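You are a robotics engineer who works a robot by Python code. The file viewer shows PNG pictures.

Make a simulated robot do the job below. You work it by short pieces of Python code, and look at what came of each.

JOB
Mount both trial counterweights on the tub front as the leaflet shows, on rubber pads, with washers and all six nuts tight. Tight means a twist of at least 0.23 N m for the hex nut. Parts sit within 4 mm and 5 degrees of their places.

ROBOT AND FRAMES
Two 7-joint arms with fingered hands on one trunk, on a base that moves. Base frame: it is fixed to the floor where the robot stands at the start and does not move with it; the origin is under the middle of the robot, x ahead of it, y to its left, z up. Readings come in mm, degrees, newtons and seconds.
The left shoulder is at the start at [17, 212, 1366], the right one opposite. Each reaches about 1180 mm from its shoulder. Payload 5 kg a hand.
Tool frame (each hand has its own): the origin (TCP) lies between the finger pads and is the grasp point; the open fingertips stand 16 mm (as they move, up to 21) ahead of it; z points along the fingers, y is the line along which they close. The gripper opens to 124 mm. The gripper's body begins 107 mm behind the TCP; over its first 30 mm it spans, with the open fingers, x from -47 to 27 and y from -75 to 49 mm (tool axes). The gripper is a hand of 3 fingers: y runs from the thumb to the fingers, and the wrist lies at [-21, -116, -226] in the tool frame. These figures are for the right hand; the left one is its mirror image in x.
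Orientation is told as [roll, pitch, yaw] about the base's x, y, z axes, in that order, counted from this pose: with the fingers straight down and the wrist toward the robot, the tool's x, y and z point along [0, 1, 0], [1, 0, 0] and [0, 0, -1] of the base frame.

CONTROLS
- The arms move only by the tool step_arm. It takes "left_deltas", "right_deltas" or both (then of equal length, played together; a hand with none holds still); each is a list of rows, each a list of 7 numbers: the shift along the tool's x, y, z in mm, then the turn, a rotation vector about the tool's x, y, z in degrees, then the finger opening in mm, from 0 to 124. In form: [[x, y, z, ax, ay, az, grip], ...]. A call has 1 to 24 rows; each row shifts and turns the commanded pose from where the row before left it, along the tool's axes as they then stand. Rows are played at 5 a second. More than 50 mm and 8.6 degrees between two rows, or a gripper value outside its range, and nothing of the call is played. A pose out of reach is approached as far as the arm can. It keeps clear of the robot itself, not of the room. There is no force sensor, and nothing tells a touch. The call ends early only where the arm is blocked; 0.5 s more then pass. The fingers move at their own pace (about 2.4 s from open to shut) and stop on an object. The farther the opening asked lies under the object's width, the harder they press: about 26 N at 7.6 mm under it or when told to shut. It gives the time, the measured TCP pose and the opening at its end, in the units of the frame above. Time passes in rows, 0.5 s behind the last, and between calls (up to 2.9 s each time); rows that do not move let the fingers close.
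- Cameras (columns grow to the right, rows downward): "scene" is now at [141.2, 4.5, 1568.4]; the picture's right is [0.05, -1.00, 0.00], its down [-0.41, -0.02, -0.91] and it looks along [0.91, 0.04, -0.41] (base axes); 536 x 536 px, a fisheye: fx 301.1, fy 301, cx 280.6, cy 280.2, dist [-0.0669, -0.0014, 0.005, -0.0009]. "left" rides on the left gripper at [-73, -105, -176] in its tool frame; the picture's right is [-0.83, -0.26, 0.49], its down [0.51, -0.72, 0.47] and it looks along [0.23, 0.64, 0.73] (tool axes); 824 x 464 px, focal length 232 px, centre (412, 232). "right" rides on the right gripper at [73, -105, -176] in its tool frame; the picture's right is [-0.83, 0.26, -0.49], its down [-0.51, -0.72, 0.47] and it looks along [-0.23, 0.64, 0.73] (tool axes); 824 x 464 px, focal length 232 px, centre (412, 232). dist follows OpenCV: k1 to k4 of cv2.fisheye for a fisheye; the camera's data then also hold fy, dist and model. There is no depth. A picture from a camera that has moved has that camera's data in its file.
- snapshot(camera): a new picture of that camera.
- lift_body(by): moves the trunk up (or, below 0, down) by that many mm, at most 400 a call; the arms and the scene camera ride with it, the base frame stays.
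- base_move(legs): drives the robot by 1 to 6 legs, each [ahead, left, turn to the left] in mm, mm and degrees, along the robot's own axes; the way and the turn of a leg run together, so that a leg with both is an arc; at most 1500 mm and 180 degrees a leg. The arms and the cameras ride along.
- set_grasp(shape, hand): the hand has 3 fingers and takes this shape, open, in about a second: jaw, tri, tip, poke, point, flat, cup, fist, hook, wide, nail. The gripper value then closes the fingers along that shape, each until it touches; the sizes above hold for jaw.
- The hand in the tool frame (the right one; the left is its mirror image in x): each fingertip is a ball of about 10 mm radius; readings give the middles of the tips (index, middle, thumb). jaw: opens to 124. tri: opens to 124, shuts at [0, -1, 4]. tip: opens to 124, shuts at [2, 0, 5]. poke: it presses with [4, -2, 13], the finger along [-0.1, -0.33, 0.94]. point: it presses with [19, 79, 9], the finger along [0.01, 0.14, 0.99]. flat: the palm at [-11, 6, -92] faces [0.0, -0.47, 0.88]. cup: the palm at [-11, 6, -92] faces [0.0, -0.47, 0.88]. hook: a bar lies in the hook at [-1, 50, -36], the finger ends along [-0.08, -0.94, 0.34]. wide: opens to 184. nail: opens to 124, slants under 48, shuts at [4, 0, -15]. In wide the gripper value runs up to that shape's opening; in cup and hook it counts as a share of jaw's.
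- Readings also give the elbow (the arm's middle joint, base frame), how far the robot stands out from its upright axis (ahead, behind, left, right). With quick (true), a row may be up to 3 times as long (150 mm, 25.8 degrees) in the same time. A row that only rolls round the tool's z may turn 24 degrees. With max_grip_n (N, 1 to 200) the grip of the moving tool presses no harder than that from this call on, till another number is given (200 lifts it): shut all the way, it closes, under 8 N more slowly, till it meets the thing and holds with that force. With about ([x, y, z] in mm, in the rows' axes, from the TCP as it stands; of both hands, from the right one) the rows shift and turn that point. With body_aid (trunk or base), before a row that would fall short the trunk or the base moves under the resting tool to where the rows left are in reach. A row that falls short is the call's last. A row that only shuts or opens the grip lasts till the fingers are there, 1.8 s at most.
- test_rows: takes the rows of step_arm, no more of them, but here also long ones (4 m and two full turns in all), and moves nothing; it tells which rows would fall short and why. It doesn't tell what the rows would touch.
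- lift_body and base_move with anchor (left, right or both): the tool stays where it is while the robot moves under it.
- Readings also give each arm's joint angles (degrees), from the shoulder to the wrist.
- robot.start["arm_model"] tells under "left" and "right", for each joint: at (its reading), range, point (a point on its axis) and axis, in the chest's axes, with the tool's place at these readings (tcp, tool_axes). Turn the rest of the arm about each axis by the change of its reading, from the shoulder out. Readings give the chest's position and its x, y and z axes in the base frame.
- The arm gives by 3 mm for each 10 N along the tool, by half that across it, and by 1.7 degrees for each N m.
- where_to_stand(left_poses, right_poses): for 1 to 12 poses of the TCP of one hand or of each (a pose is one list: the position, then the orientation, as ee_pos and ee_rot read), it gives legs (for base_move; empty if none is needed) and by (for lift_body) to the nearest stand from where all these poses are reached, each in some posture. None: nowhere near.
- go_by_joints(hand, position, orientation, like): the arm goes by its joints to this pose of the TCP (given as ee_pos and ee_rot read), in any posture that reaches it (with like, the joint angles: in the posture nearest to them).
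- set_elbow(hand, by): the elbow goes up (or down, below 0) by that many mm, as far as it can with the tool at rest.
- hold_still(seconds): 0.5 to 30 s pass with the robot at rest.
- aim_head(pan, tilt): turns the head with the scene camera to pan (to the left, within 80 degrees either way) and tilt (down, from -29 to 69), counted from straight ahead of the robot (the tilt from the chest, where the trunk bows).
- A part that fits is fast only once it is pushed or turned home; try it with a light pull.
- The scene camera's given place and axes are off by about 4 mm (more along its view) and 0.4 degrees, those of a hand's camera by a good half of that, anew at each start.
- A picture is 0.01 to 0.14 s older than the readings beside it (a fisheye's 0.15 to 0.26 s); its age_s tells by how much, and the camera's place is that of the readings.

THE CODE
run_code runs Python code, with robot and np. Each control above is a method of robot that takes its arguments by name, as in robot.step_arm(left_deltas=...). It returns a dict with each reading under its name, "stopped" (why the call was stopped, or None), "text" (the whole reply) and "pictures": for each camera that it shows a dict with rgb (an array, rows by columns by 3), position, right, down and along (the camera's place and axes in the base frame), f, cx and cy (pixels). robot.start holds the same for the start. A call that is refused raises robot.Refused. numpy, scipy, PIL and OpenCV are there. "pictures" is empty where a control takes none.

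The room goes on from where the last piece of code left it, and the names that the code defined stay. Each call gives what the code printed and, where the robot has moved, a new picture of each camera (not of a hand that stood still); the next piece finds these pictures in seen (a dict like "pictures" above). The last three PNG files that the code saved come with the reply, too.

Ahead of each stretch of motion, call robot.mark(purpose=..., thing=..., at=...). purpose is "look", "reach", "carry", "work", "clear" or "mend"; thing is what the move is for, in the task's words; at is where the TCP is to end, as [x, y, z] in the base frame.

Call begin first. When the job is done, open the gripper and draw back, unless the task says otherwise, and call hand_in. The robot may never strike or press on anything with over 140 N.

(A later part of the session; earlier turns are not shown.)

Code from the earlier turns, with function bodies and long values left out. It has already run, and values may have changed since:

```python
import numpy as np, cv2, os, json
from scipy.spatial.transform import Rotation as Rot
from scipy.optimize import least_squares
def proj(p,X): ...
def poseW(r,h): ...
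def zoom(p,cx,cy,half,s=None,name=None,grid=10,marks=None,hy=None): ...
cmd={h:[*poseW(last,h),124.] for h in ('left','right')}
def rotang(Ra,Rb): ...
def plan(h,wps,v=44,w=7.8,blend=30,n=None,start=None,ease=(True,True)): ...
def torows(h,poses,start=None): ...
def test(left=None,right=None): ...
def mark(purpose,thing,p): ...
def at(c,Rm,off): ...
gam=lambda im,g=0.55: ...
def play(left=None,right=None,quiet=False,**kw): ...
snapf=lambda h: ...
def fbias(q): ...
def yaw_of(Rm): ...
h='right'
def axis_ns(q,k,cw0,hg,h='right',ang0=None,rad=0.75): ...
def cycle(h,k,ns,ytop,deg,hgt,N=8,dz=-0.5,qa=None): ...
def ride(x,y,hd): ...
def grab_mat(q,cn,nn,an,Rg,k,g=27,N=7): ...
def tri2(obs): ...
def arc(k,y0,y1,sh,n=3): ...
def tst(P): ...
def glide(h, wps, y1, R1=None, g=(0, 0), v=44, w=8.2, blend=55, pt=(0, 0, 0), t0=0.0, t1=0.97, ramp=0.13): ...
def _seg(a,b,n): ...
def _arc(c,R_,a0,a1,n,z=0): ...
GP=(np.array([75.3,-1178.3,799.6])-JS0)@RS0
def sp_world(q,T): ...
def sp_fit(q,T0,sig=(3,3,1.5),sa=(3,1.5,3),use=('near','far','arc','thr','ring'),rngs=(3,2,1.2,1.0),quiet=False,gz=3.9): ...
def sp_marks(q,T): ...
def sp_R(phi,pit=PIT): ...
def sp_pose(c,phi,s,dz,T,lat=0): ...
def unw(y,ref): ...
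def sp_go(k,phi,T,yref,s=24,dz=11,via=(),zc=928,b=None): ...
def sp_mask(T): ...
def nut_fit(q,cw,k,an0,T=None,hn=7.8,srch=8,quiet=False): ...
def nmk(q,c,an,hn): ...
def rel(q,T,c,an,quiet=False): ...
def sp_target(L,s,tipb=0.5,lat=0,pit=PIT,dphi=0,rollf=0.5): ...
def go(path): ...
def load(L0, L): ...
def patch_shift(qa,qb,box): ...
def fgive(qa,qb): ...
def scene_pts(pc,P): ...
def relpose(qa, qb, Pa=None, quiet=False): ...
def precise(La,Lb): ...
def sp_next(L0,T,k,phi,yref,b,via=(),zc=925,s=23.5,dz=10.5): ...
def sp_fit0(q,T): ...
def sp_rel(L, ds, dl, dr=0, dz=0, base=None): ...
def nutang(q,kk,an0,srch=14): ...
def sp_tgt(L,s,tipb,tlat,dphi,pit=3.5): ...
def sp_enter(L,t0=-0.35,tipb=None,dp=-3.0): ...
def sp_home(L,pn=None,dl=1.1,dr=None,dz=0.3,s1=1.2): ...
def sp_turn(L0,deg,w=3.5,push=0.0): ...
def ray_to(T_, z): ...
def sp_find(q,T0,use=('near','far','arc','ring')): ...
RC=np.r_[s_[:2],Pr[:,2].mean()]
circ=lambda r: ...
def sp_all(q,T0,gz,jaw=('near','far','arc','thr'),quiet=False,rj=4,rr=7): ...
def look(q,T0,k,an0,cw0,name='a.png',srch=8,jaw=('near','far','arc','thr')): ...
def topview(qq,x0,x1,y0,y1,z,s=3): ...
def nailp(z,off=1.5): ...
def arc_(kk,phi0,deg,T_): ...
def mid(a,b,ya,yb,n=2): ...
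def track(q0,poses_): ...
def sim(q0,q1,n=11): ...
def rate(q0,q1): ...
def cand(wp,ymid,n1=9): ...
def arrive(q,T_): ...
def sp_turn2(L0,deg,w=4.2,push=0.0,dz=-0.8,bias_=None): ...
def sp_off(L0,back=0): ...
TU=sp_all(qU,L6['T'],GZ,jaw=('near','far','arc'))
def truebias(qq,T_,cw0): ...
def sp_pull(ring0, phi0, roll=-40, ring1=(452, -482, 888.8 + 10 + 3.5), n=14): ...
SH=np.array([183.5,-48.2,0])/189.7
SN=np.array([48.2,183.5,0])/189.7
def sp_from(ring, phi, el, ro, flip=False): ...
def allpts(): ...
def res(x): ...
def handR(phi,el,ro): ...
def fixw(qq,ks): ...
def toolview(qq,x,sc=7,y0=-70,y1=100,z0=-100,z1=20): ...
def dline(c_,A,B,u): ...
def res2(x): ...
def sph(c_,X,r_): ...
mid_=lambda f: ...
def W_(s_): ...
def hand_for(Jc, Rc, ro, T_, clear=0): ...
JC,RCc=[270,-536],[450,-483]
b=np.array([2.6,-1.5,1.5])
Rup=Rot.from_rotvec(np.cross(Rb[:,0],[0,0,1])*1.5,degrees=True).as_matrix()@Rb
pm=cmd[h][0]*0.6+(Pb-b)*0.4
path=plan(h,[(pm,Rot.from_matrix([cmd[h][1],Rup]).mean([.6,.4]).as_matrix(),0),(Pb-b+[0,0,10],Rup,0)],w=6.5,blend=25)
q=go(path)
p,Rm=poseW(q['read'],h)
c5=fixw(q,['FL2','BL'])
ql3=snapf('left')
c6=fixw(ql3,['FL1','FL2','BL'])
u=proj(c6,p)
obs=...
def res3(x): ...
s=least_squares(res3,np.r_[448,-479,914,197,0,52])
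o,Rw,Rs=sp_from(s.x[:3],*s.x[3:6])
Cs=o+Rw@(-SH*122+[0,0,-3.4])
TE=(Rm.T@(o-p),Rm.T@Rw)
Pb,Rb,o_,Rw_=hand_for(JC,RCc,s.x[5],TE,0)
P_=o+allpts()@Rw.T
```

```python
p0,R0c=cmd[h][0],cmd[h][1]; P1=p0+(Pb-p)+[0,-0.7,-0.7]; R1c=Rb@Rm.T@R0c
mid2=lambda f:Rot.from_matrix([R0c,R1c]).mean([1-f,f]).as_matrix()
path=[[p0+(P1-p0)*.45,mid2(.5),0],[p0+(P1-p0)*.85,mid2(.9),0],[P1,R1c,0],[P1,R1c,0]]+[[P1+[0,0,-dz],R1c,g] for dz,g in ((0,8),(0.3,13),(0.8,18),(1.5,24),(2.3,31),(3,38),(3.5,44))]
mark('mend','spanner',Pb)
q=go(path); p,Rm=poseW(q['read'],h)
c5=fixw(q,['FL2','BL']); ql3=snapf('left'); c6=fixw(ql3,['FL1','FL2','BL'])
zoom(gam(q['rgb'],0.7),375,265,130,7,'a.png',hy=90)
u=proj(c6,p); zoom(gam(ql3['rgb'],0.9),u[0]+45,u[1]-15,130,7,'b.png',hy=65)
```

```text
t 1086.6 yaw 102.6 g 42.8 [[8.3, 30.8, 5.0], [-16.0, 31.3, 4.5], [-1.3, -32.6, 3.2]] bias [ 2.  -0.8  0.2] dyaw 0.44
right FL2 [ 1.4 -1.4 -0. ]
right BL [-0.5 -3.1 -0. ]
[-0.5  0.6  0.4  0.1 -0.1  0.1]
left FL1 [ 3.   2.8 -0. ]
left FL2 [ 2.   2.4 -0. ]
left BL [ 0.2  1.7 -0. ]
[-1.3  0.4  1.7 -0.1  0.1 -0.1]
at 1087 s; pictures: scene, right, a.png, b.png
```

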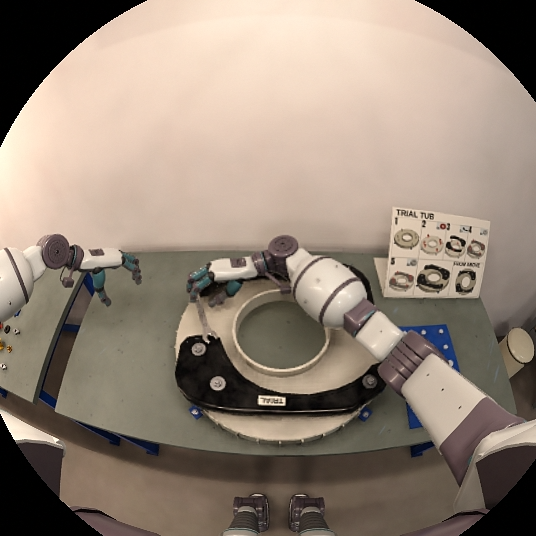

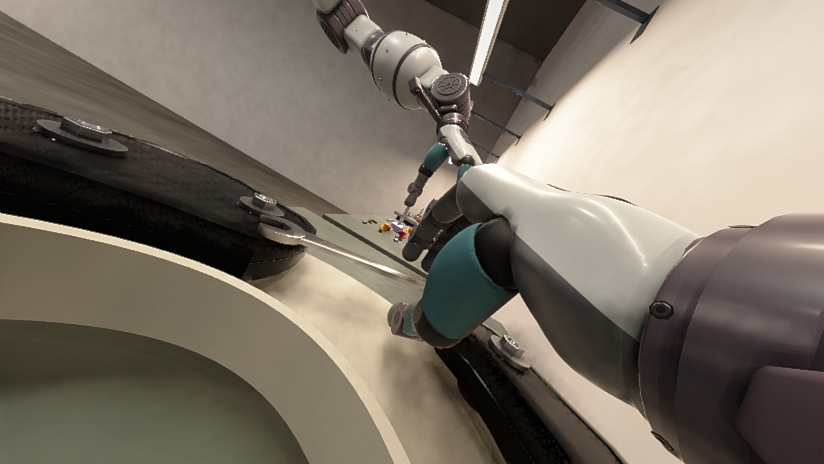

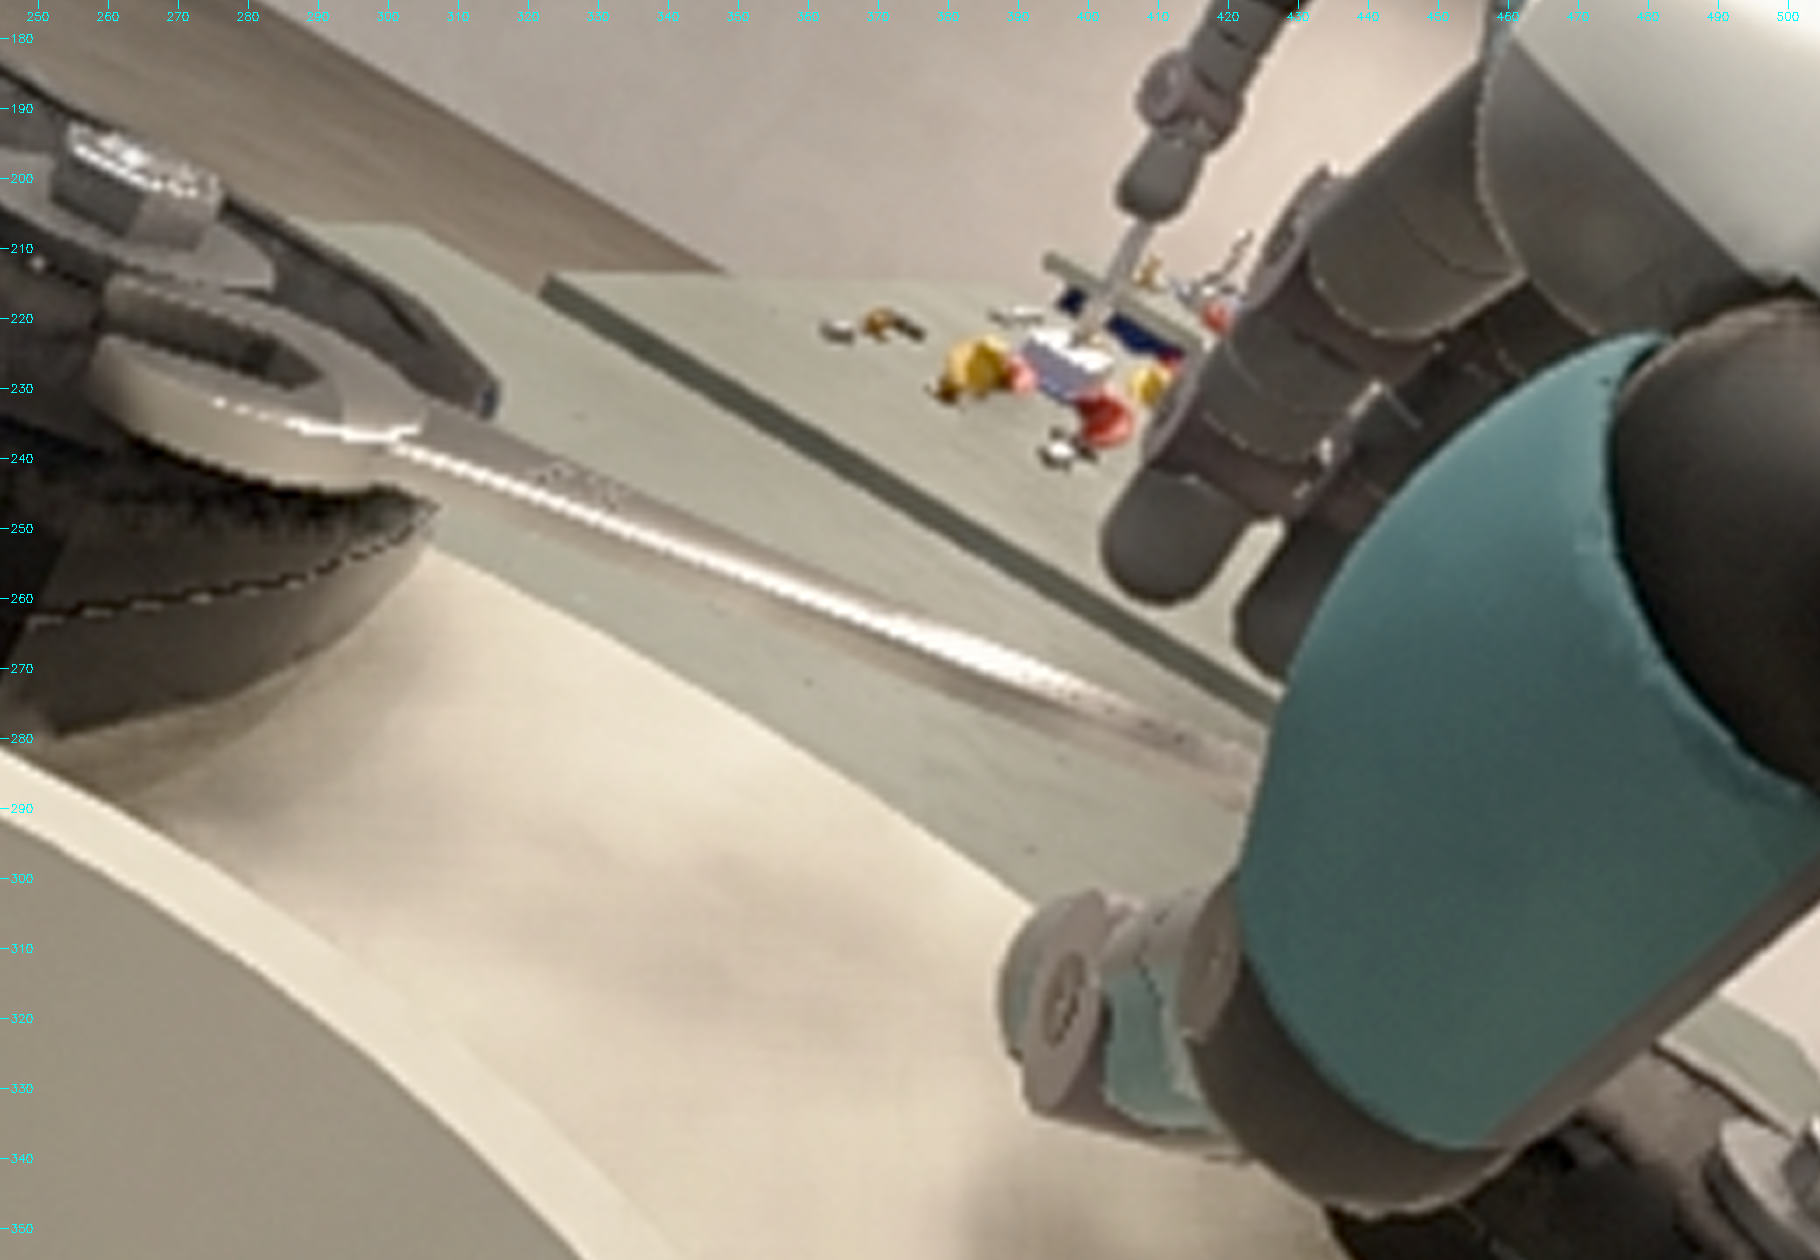

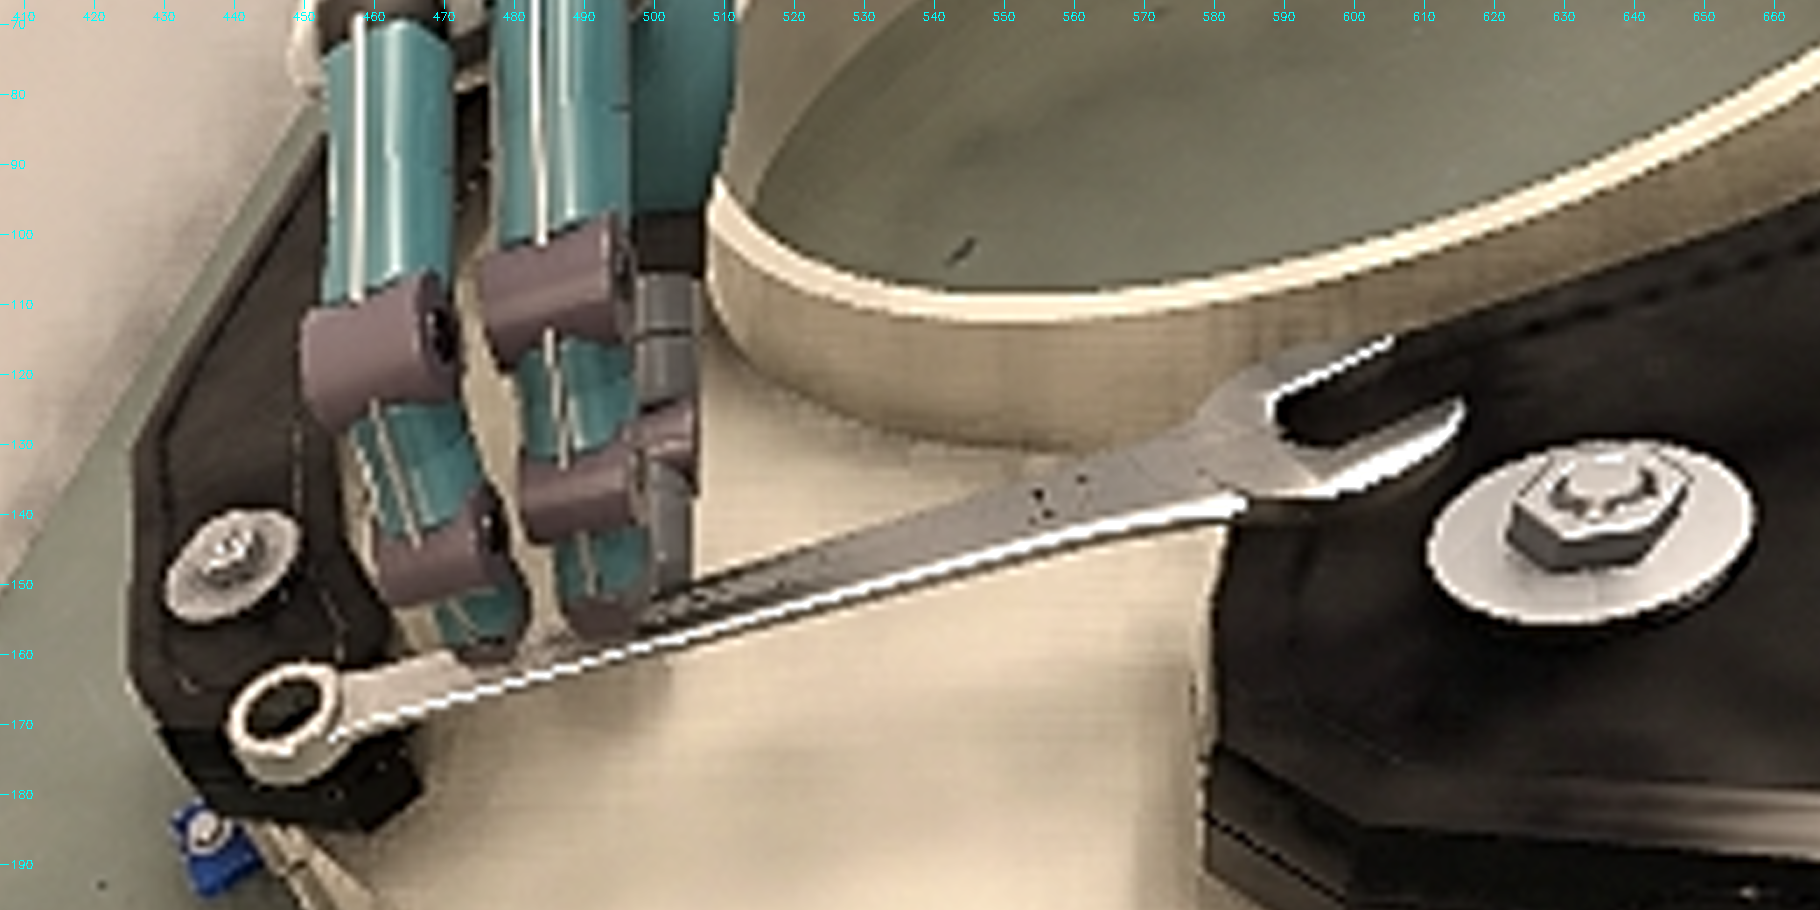

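```python
obs=[(c6,RC,(447.2,167.8)),(c6,[12.9,8.8,0],(605.6,114.6)),(c6,[12.9,-8.8,0],(615.5,122.8)),(c6,[-4.9,-8.8,0],(596,130.8)),(c6,[-4.9,8.8,0],(588.5,122.6)),
 (c5,[12.9,8.8,0],(258.5,222.7)),(c5,[12.9,-8.8,0],(259.7,214.3))]
def res3(x):
    o,Rw,_=sp_from(x[:3],*x[3:6]); e=[proj(c_,o+Rw@np.array(P,float))-u_ for c_,P,u_ in obs]
    def L(sg,z,a=50,b=175): return o+Rw@(-SH*a+SN*sg*W_(a)+[0,0,z]),o+Rw@(-SH*b+SN*sg*W_(b)+[0,0,z])
    e.append([dline(c5,*L(1,-6),(421,289.3)),dline(c5,*L(-1,-0.8),(422,280)),dline(c5,*L(1,-6),(360,264)),dline(c5,*L(-1,-0.8),(360,254.5))])
    return np.concatenate(e)
s=least_squares(res3,np.r_[448,-479,899,197,0,0]); print(s.x,s.fun.round(1).tolist())
o,Rw,Rs=sp_from(s.x[:3],*s.x[3:6]); Cs=o+Rw@(-SH*122+[0,0,-3.4]); print('jaw',o,'GP',o+Rw@GP,'s122',Cs,'in tool',Rm.T@(Cs-p))
P_=o+allpts()@Rw.T
zoom(gam(q['rgb'],0.7),345,255,95,9,'a.png',hy=50,marks=proj(c5,P_))
zoom(gam(ql3['rgb'],0.9),525,148,105,8,'b.png',hy=45,marks=proj(c6,P_))
ql4=snapf('left'); print(np.abs(ql4['rgb'][155:182,435:460].astype(int)-ql3['rgb'][155:182,435:460]).mean())
```

```text
[ 443.1 -458.6  900.6  205.7    1.4    1.9] [-1.2, 0.0, 0.1, 0.0, -0.5, -0.1, 1.4, -0.1, 0.4, -0.1, 0.7, -1.0, -0.1, 0.5, 0.5, 0.5, -2.5, 0.2]
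jaw [ 272.3 -541.   894.4] GP [ 349.6 -502.9  893.3] s122 [ 382.3 -488.1  894. ] in tool [-0.1  9.4 14.4]
0.8079012345679012
at 1087 s; pictures: a.png, b.png
```

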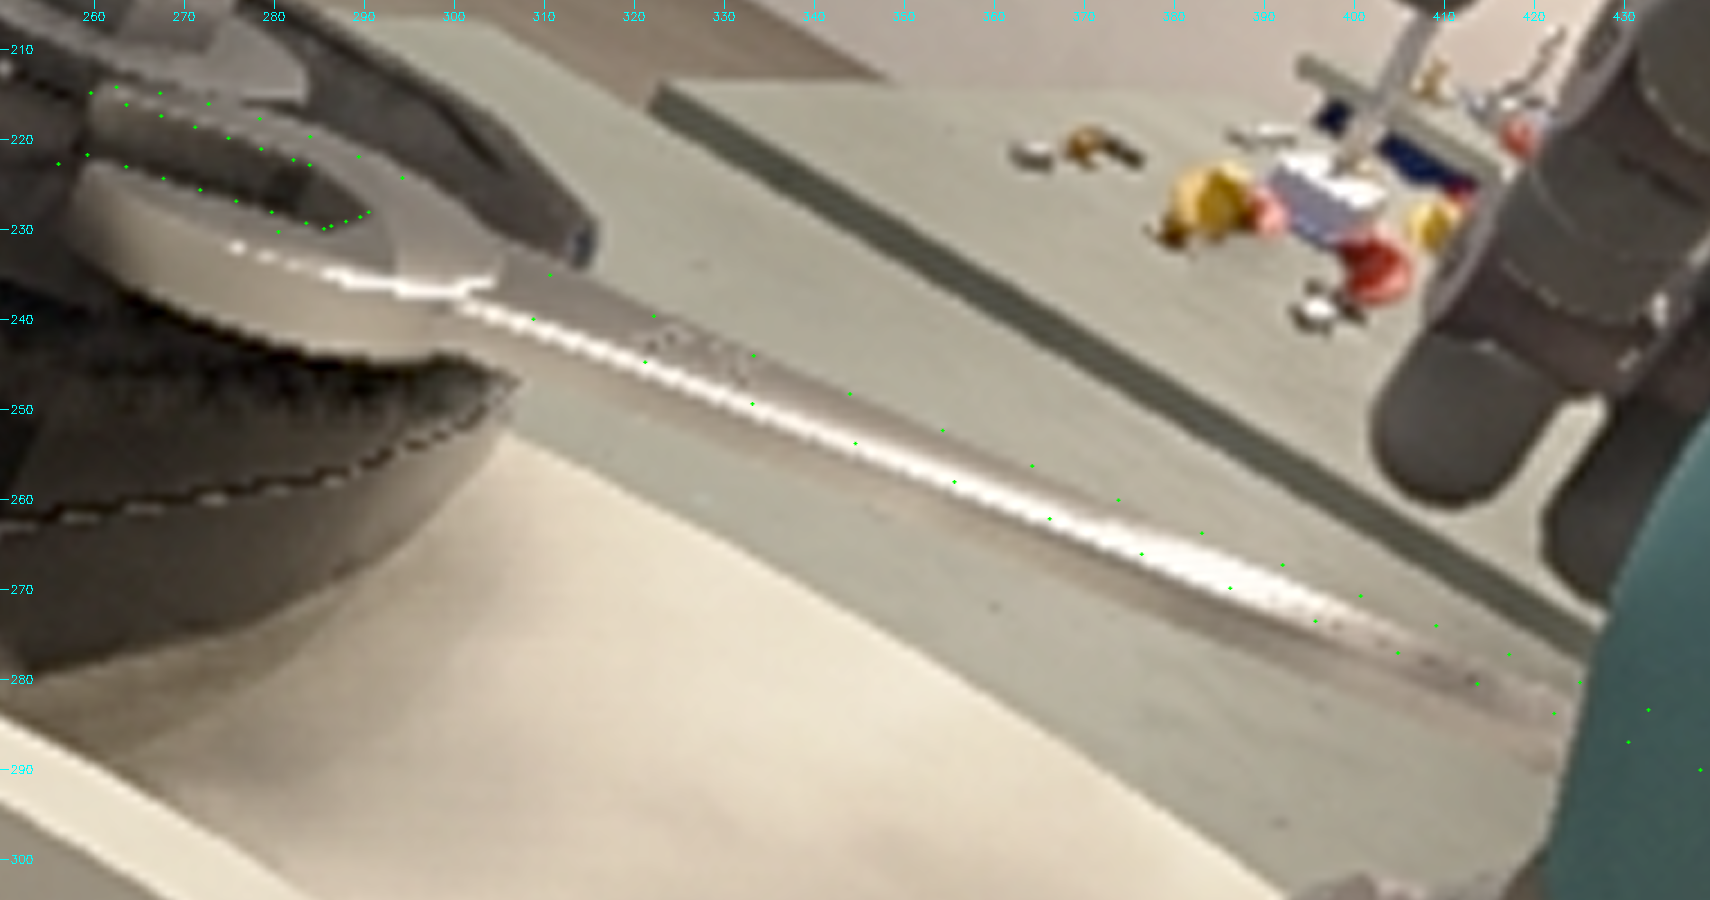

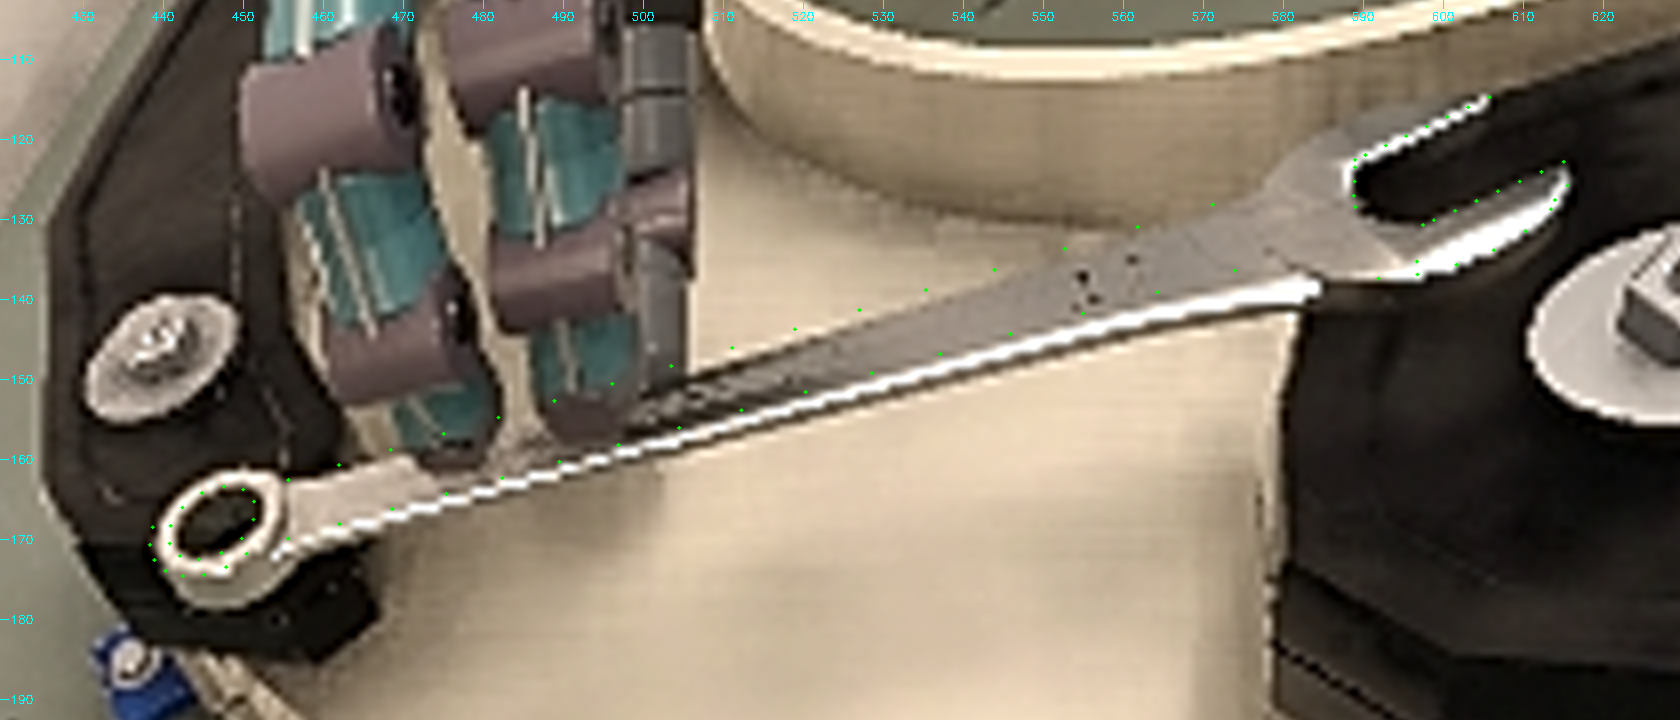

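```python
SPB=(o.copy(),Rw.copy()); Gw=o+Rw@GP; shw=Rw@SH
Rg2=handR(205.7,1.4,1.0); b=fbias(q); R0c=cmd[h][1]; i0=Rm.T@(Cs-p); i1=np.array([0,0.5,3.2])
path=[]
for f in (0.09,0.25,0.42,0.59,0.76,0.92,1.0):
    Rr=Rot.from_matrix([R0c,Rg2]).mean([1-f,f]).as_matrix(); g=min(1,f*1.25); Cc=Cs+(Gw-Cs)*f
    path.append([at(Cc,Rr,i0+(i1-i0)*g)-b,Rr,44 if f<0.7 else 36])
print(np.linalg.norm(np.array(torows(h,path))[:,3:6],axis=1))
mark('mend','spanner',Gw)
q=go(path); p,Rm=poseW(q['read'],h)
c5=fixw(q,['FL1','FL2','BL']); ql3=snapf('left'); c6=fixw(ql3,['FL1','FL2','BL'])
print('shaft in tool',Rm.T@(Gw-p))
zoom(gam(q['rgb'],0.7),425,285,115,8,'a.png',hy=75,marks=proj(c5,P_))
zoom(gam(ql3['rgb'],0.9),525,148,105,8,'b.png',hy=45,marks=proj(c6,P_))
```

```text
[3.8 7.2 8.  8.2 8.  7.1 3.4]
t 1088.5 yaw 115.7 g 36.7 [[9.1, 28.4, 4.8], [-16.0, 28.2, 4.4], [0.1, -28.1, 3.4]] bias [ 2.6 -0.6 -0.9] dyaw -0.67
right FL1 [ 0.5  0.6 -0. ]
right FL2 [-0.3  0.2 -0. ]
right BL [-0.8 -0.5 -0. ]
[ 1.1 -0.1  0.8 -0.1  0.1  0.2]
left FL1 [ 3.   2.9 -0. ]
left FL2 [ 1.9  2.5 -0. ]
left BL [-0.1  1.8 -0. ]
[-1.4  0.5  1.9 -0.1  0.1 -0.1]
shaft in tool [0.6 0.5 2.1]
at 1088 s; pictures: scene, right, a.png, b.png
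```

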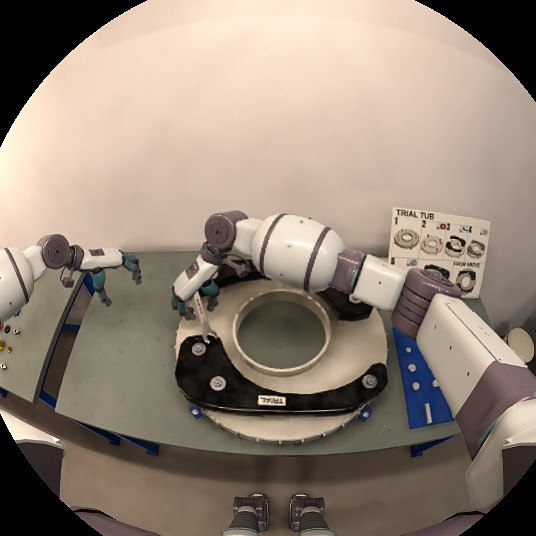

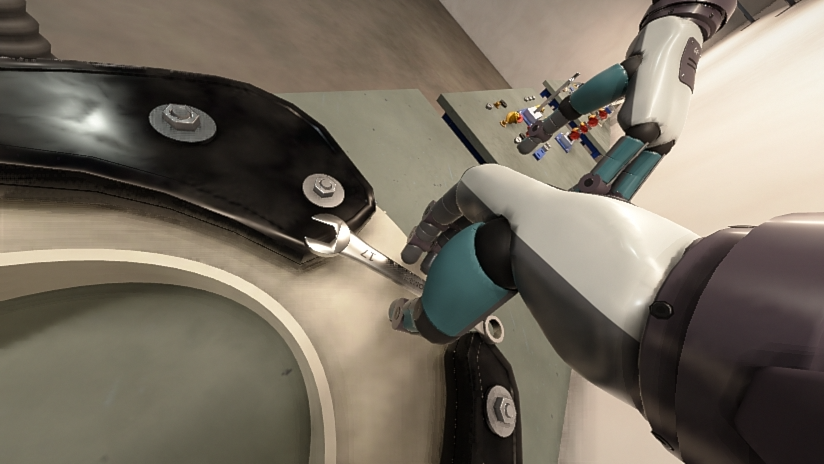

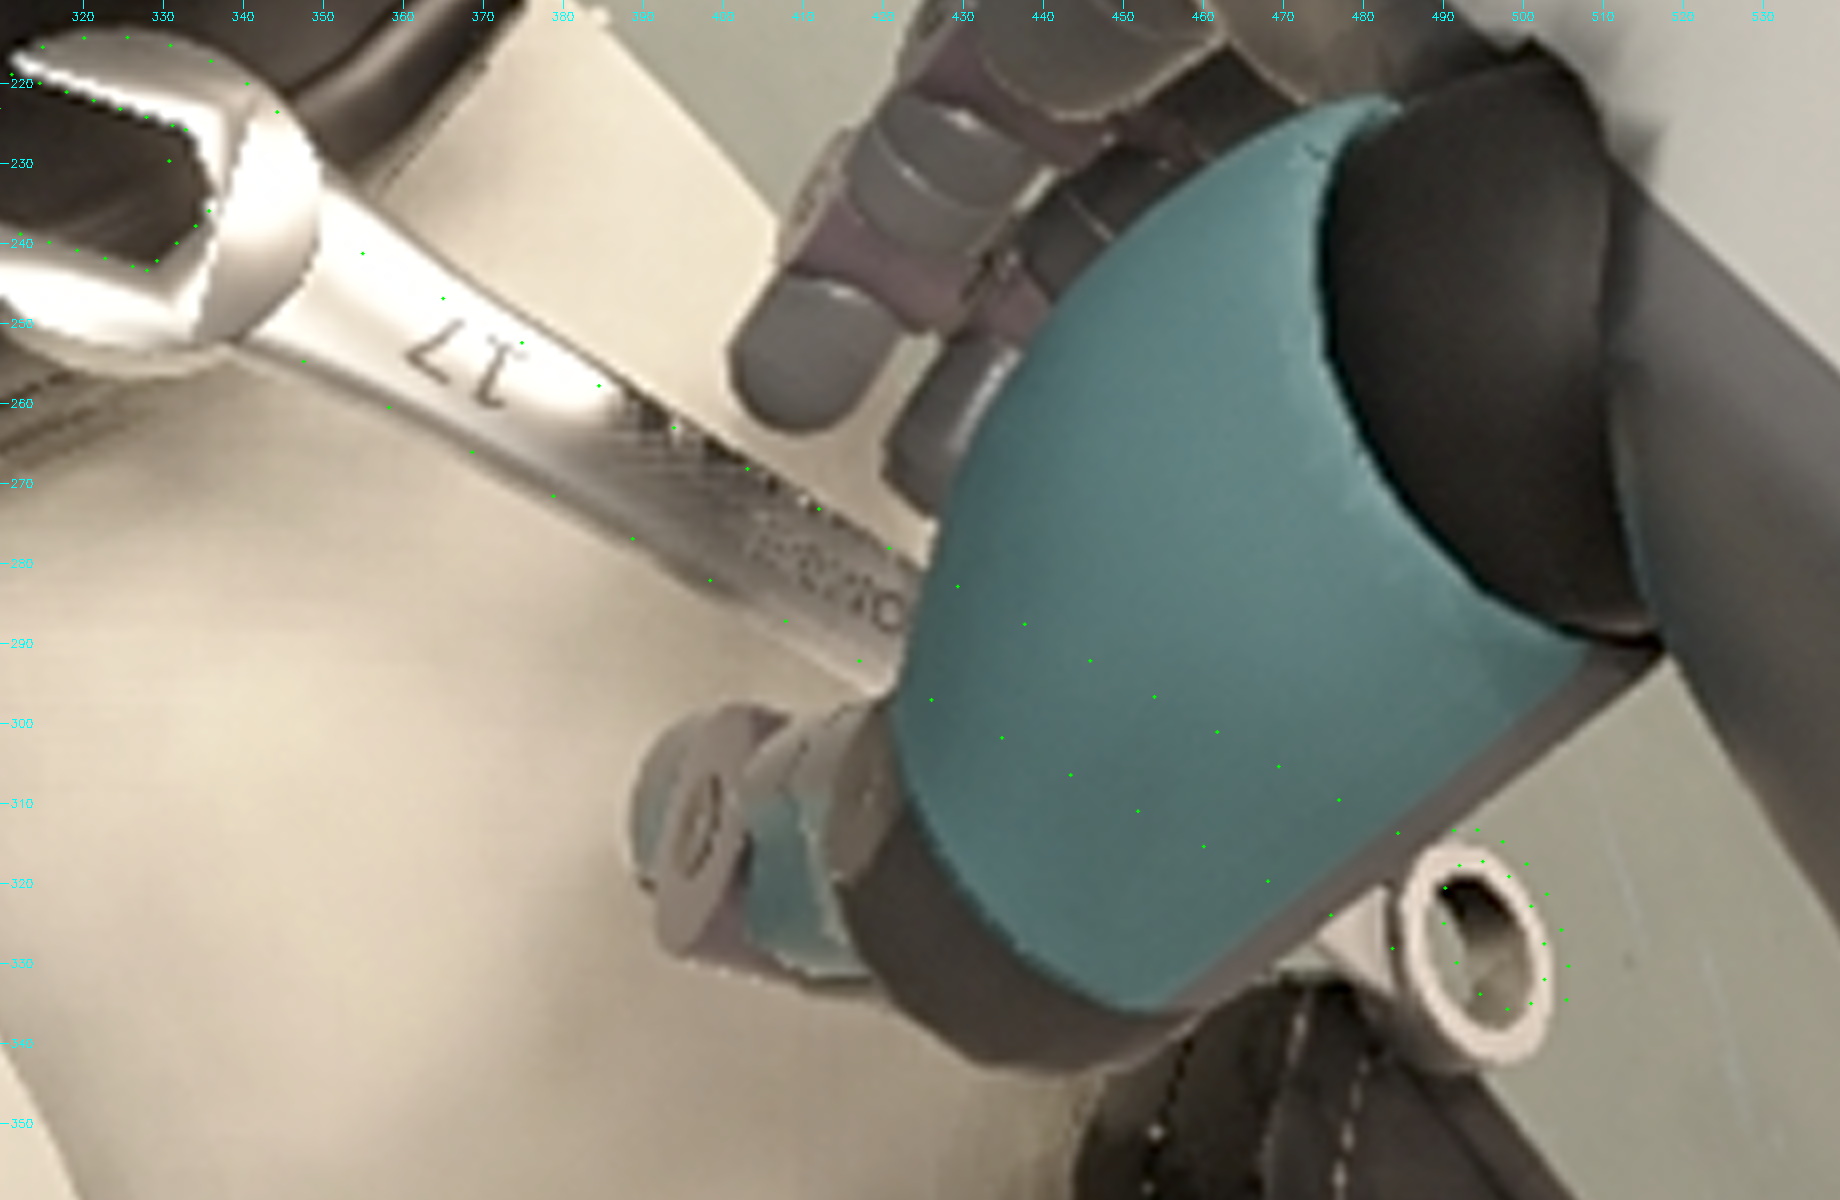

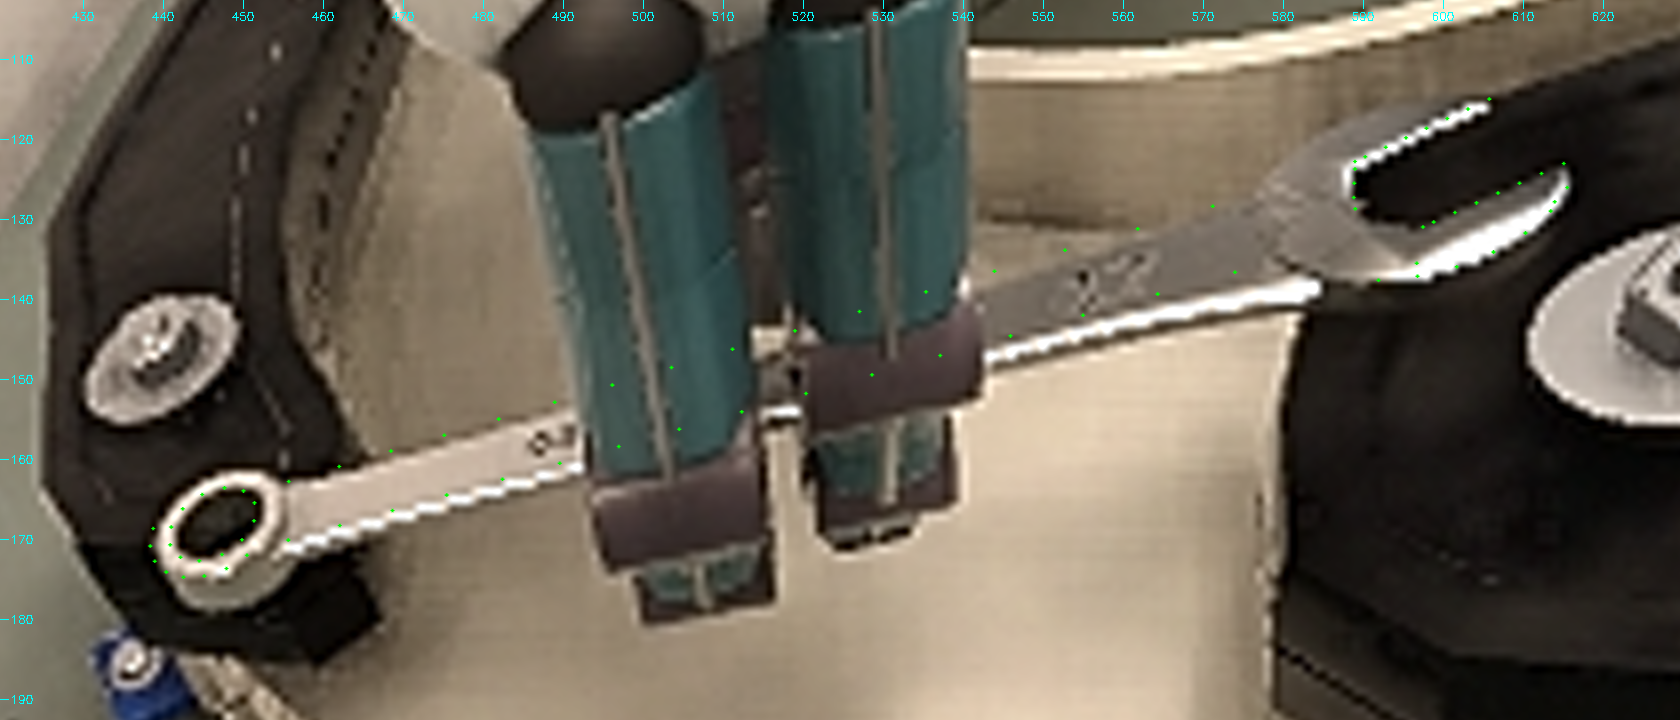

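```python
obs=[(c6,RC,(447.2,167.8)),(c6,[12.9,8.8,0],(605.6,114.6)),(c6,[12.9,-8.8,0],(615.5,122.8)),(c6,[-4.9,-8.8,0],(596,130.8)),(c6,[-4.9,8.8,0],(588.5,122.6)),
 (c5,RC,(494.3,328.6)),(c5,[12.9,-8.8,0],(311,217.5)),(c5,[-4.9,-8.8,0],(333.3,225)),(c5,[-4.9,8.8,0],(329,242.8))]
s=least_squares(res,np.r_[443,-460,899,205,1,0]); print(s.x,s.fun.round(1).tolist())
o,Rw,Rs=sp_from(s.x[:3],*s.x[3:6]); Gw=o+Rw@GP; print('jaw',o,'GP',Gw,'in tool',Rm.T@(Gw-p),'ring in tool',Rm.T@(o+Rw@RC-p))
T0=(Rm.T@(o-p),Rm.T@Rw)
Tq=sp_all(q,T0,(T0[0]+T0[1]@GP)[2])
print('last good',TU[0]+TU[1]@GP,TU[0]+TU[1]@RC)
zoom(gam(q['rgb'],0.8),405,275,110,8,'a.png',hy=72,marks=sp_marks(q,Tq))
```

```text
[ 444.3 -460.4  897.9  205.     0.4    2.1] [-0.6, 0.4, 0.2, -0.1, -0.5, -0.1, 1.2, -0.0, 0.4, -0.1, 0.1, 0.2, 0.9, 0.4, 0.2, 0.2, -0.7, -0.0]
jaw [ 272.3 -540.5  895.1] GP [ 350.1 -503.5  892.5] in tool [ 0.5 -0.2  3. ] ring in tool [-103.2   -1.1    1.3]
shifts (np.float64(0.5), np.float64(0.0)) (np.float64(-0.5), np.float64(-0.5))
jaw in tool [86.58, -1.1, -3.11] axis -14.92 normal [-1.9, -0.5] grip [0.6, 0.1, 2.9] inl 69 / 83
last good [-2.  -2.1  2.4] [-105.8   -1.7    1.7]
at 1088 s; pictures: a.png
```

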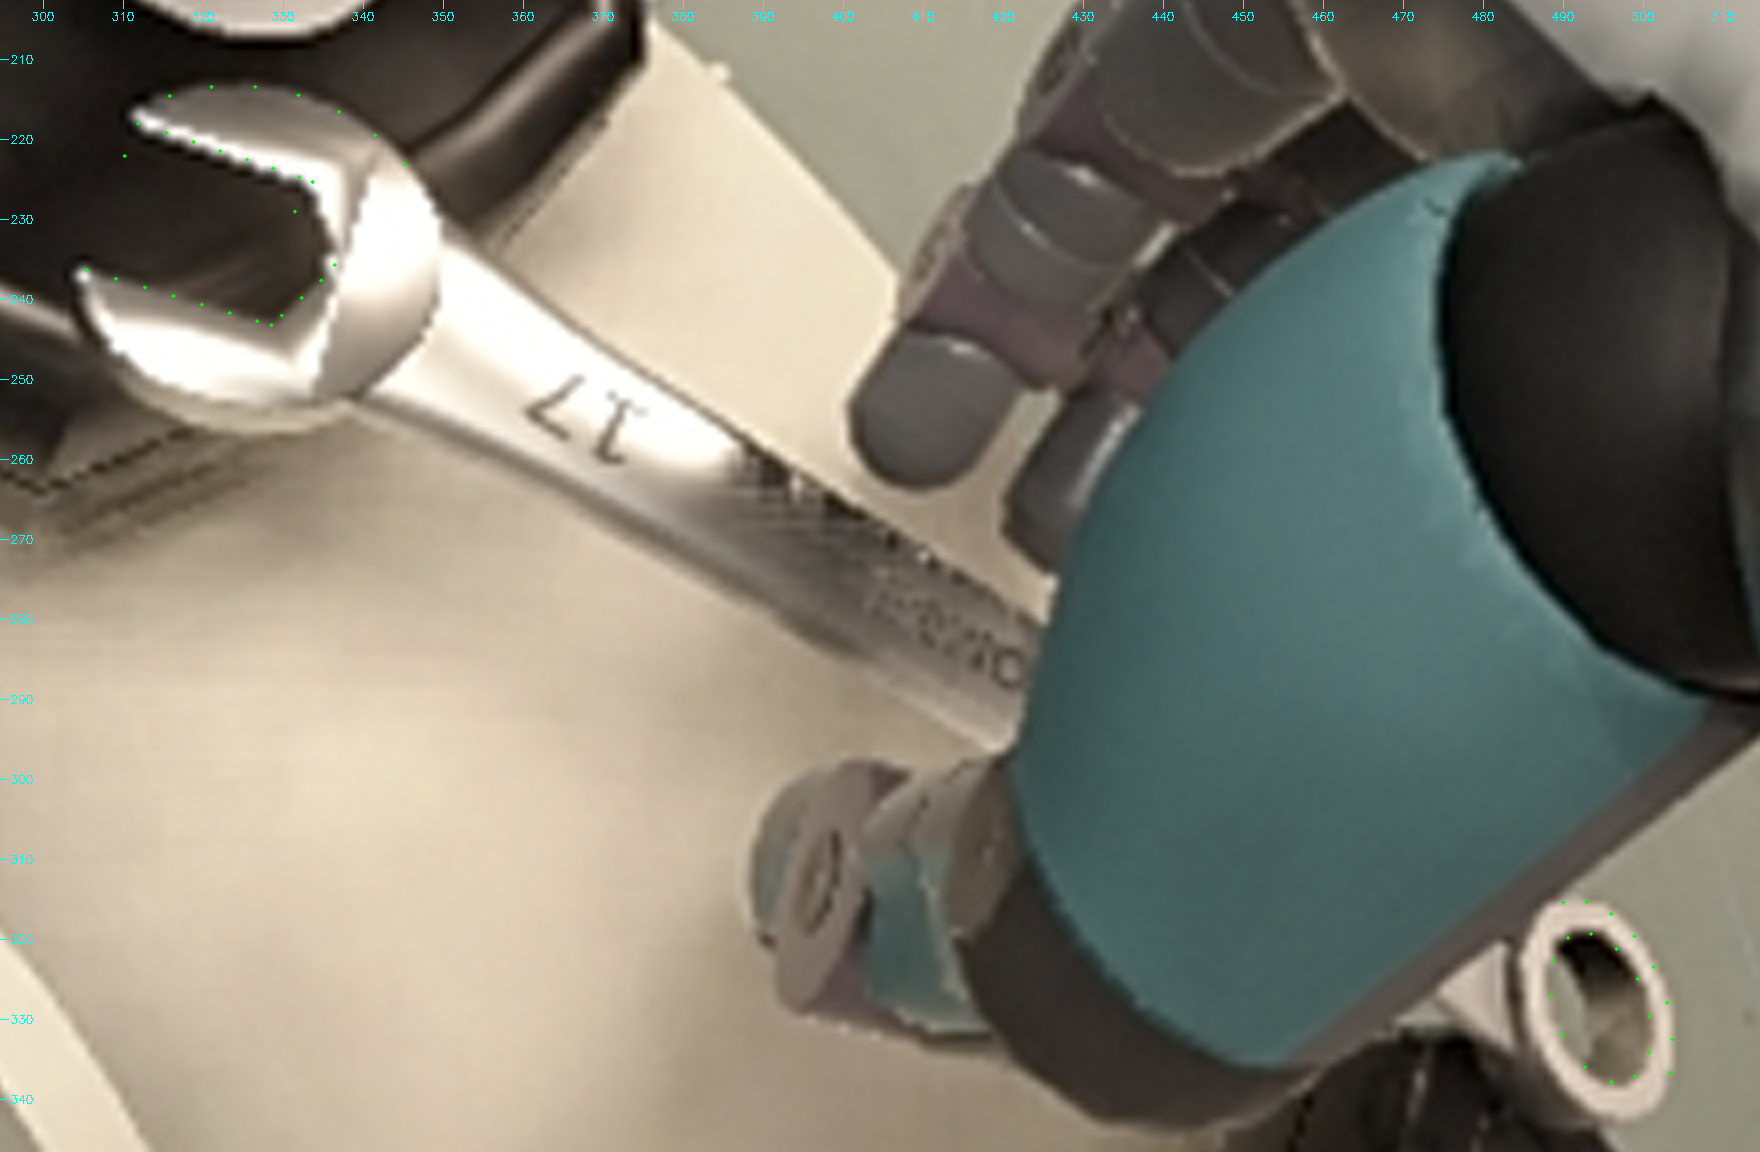

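```python
p0,R0c=cmd[h][0],cmd[h][1]
mark('mend','spanner',Gw)
r=play(right=[[p0+[0,0,-0.3],R0c,24],[p0+[0,0,-0.3],R0c,0],[p0+[0,0,-0.3],R0c,0]],quiet=True,max_grip_n=22); q=snapf(h)
p,Rm=poseW(q['read'],h); print(r['t'],r['right_grip_width'],r['right_fingertips'],'bias',fbias(q),'shaft in tool',Rm.T@(Gw-p))
Tq=sp_all(q,Tq,(Rm.T@(Gw-p))[2])
zoom(gam(q['rgb'],0.8),405,275,110,8,'a.png',hy=72,marks=sp_marks(q,Tq))
```

```text
1090.6 0.0 [[9.6, 6.6, 4.8], [-16.1, 9.0, 5.6], [0.5, -10.1, 4.4]] bias [ 1.3  1.5 11.5] shaft in tool [ 0.6 -2.5 15.1]
shifts (np.float64(0.0), np.float64(2.0)) (np.float64(-7.0), np.float64(6.5))
jaw in tool [87.53, 6.0, 11.28] axis -11.06 normal [-0.5, -1.3] grip [1.6, 1.4, 15.3] inl 57 / 63
at 1091 s; pictures: scene, right, a.png
```

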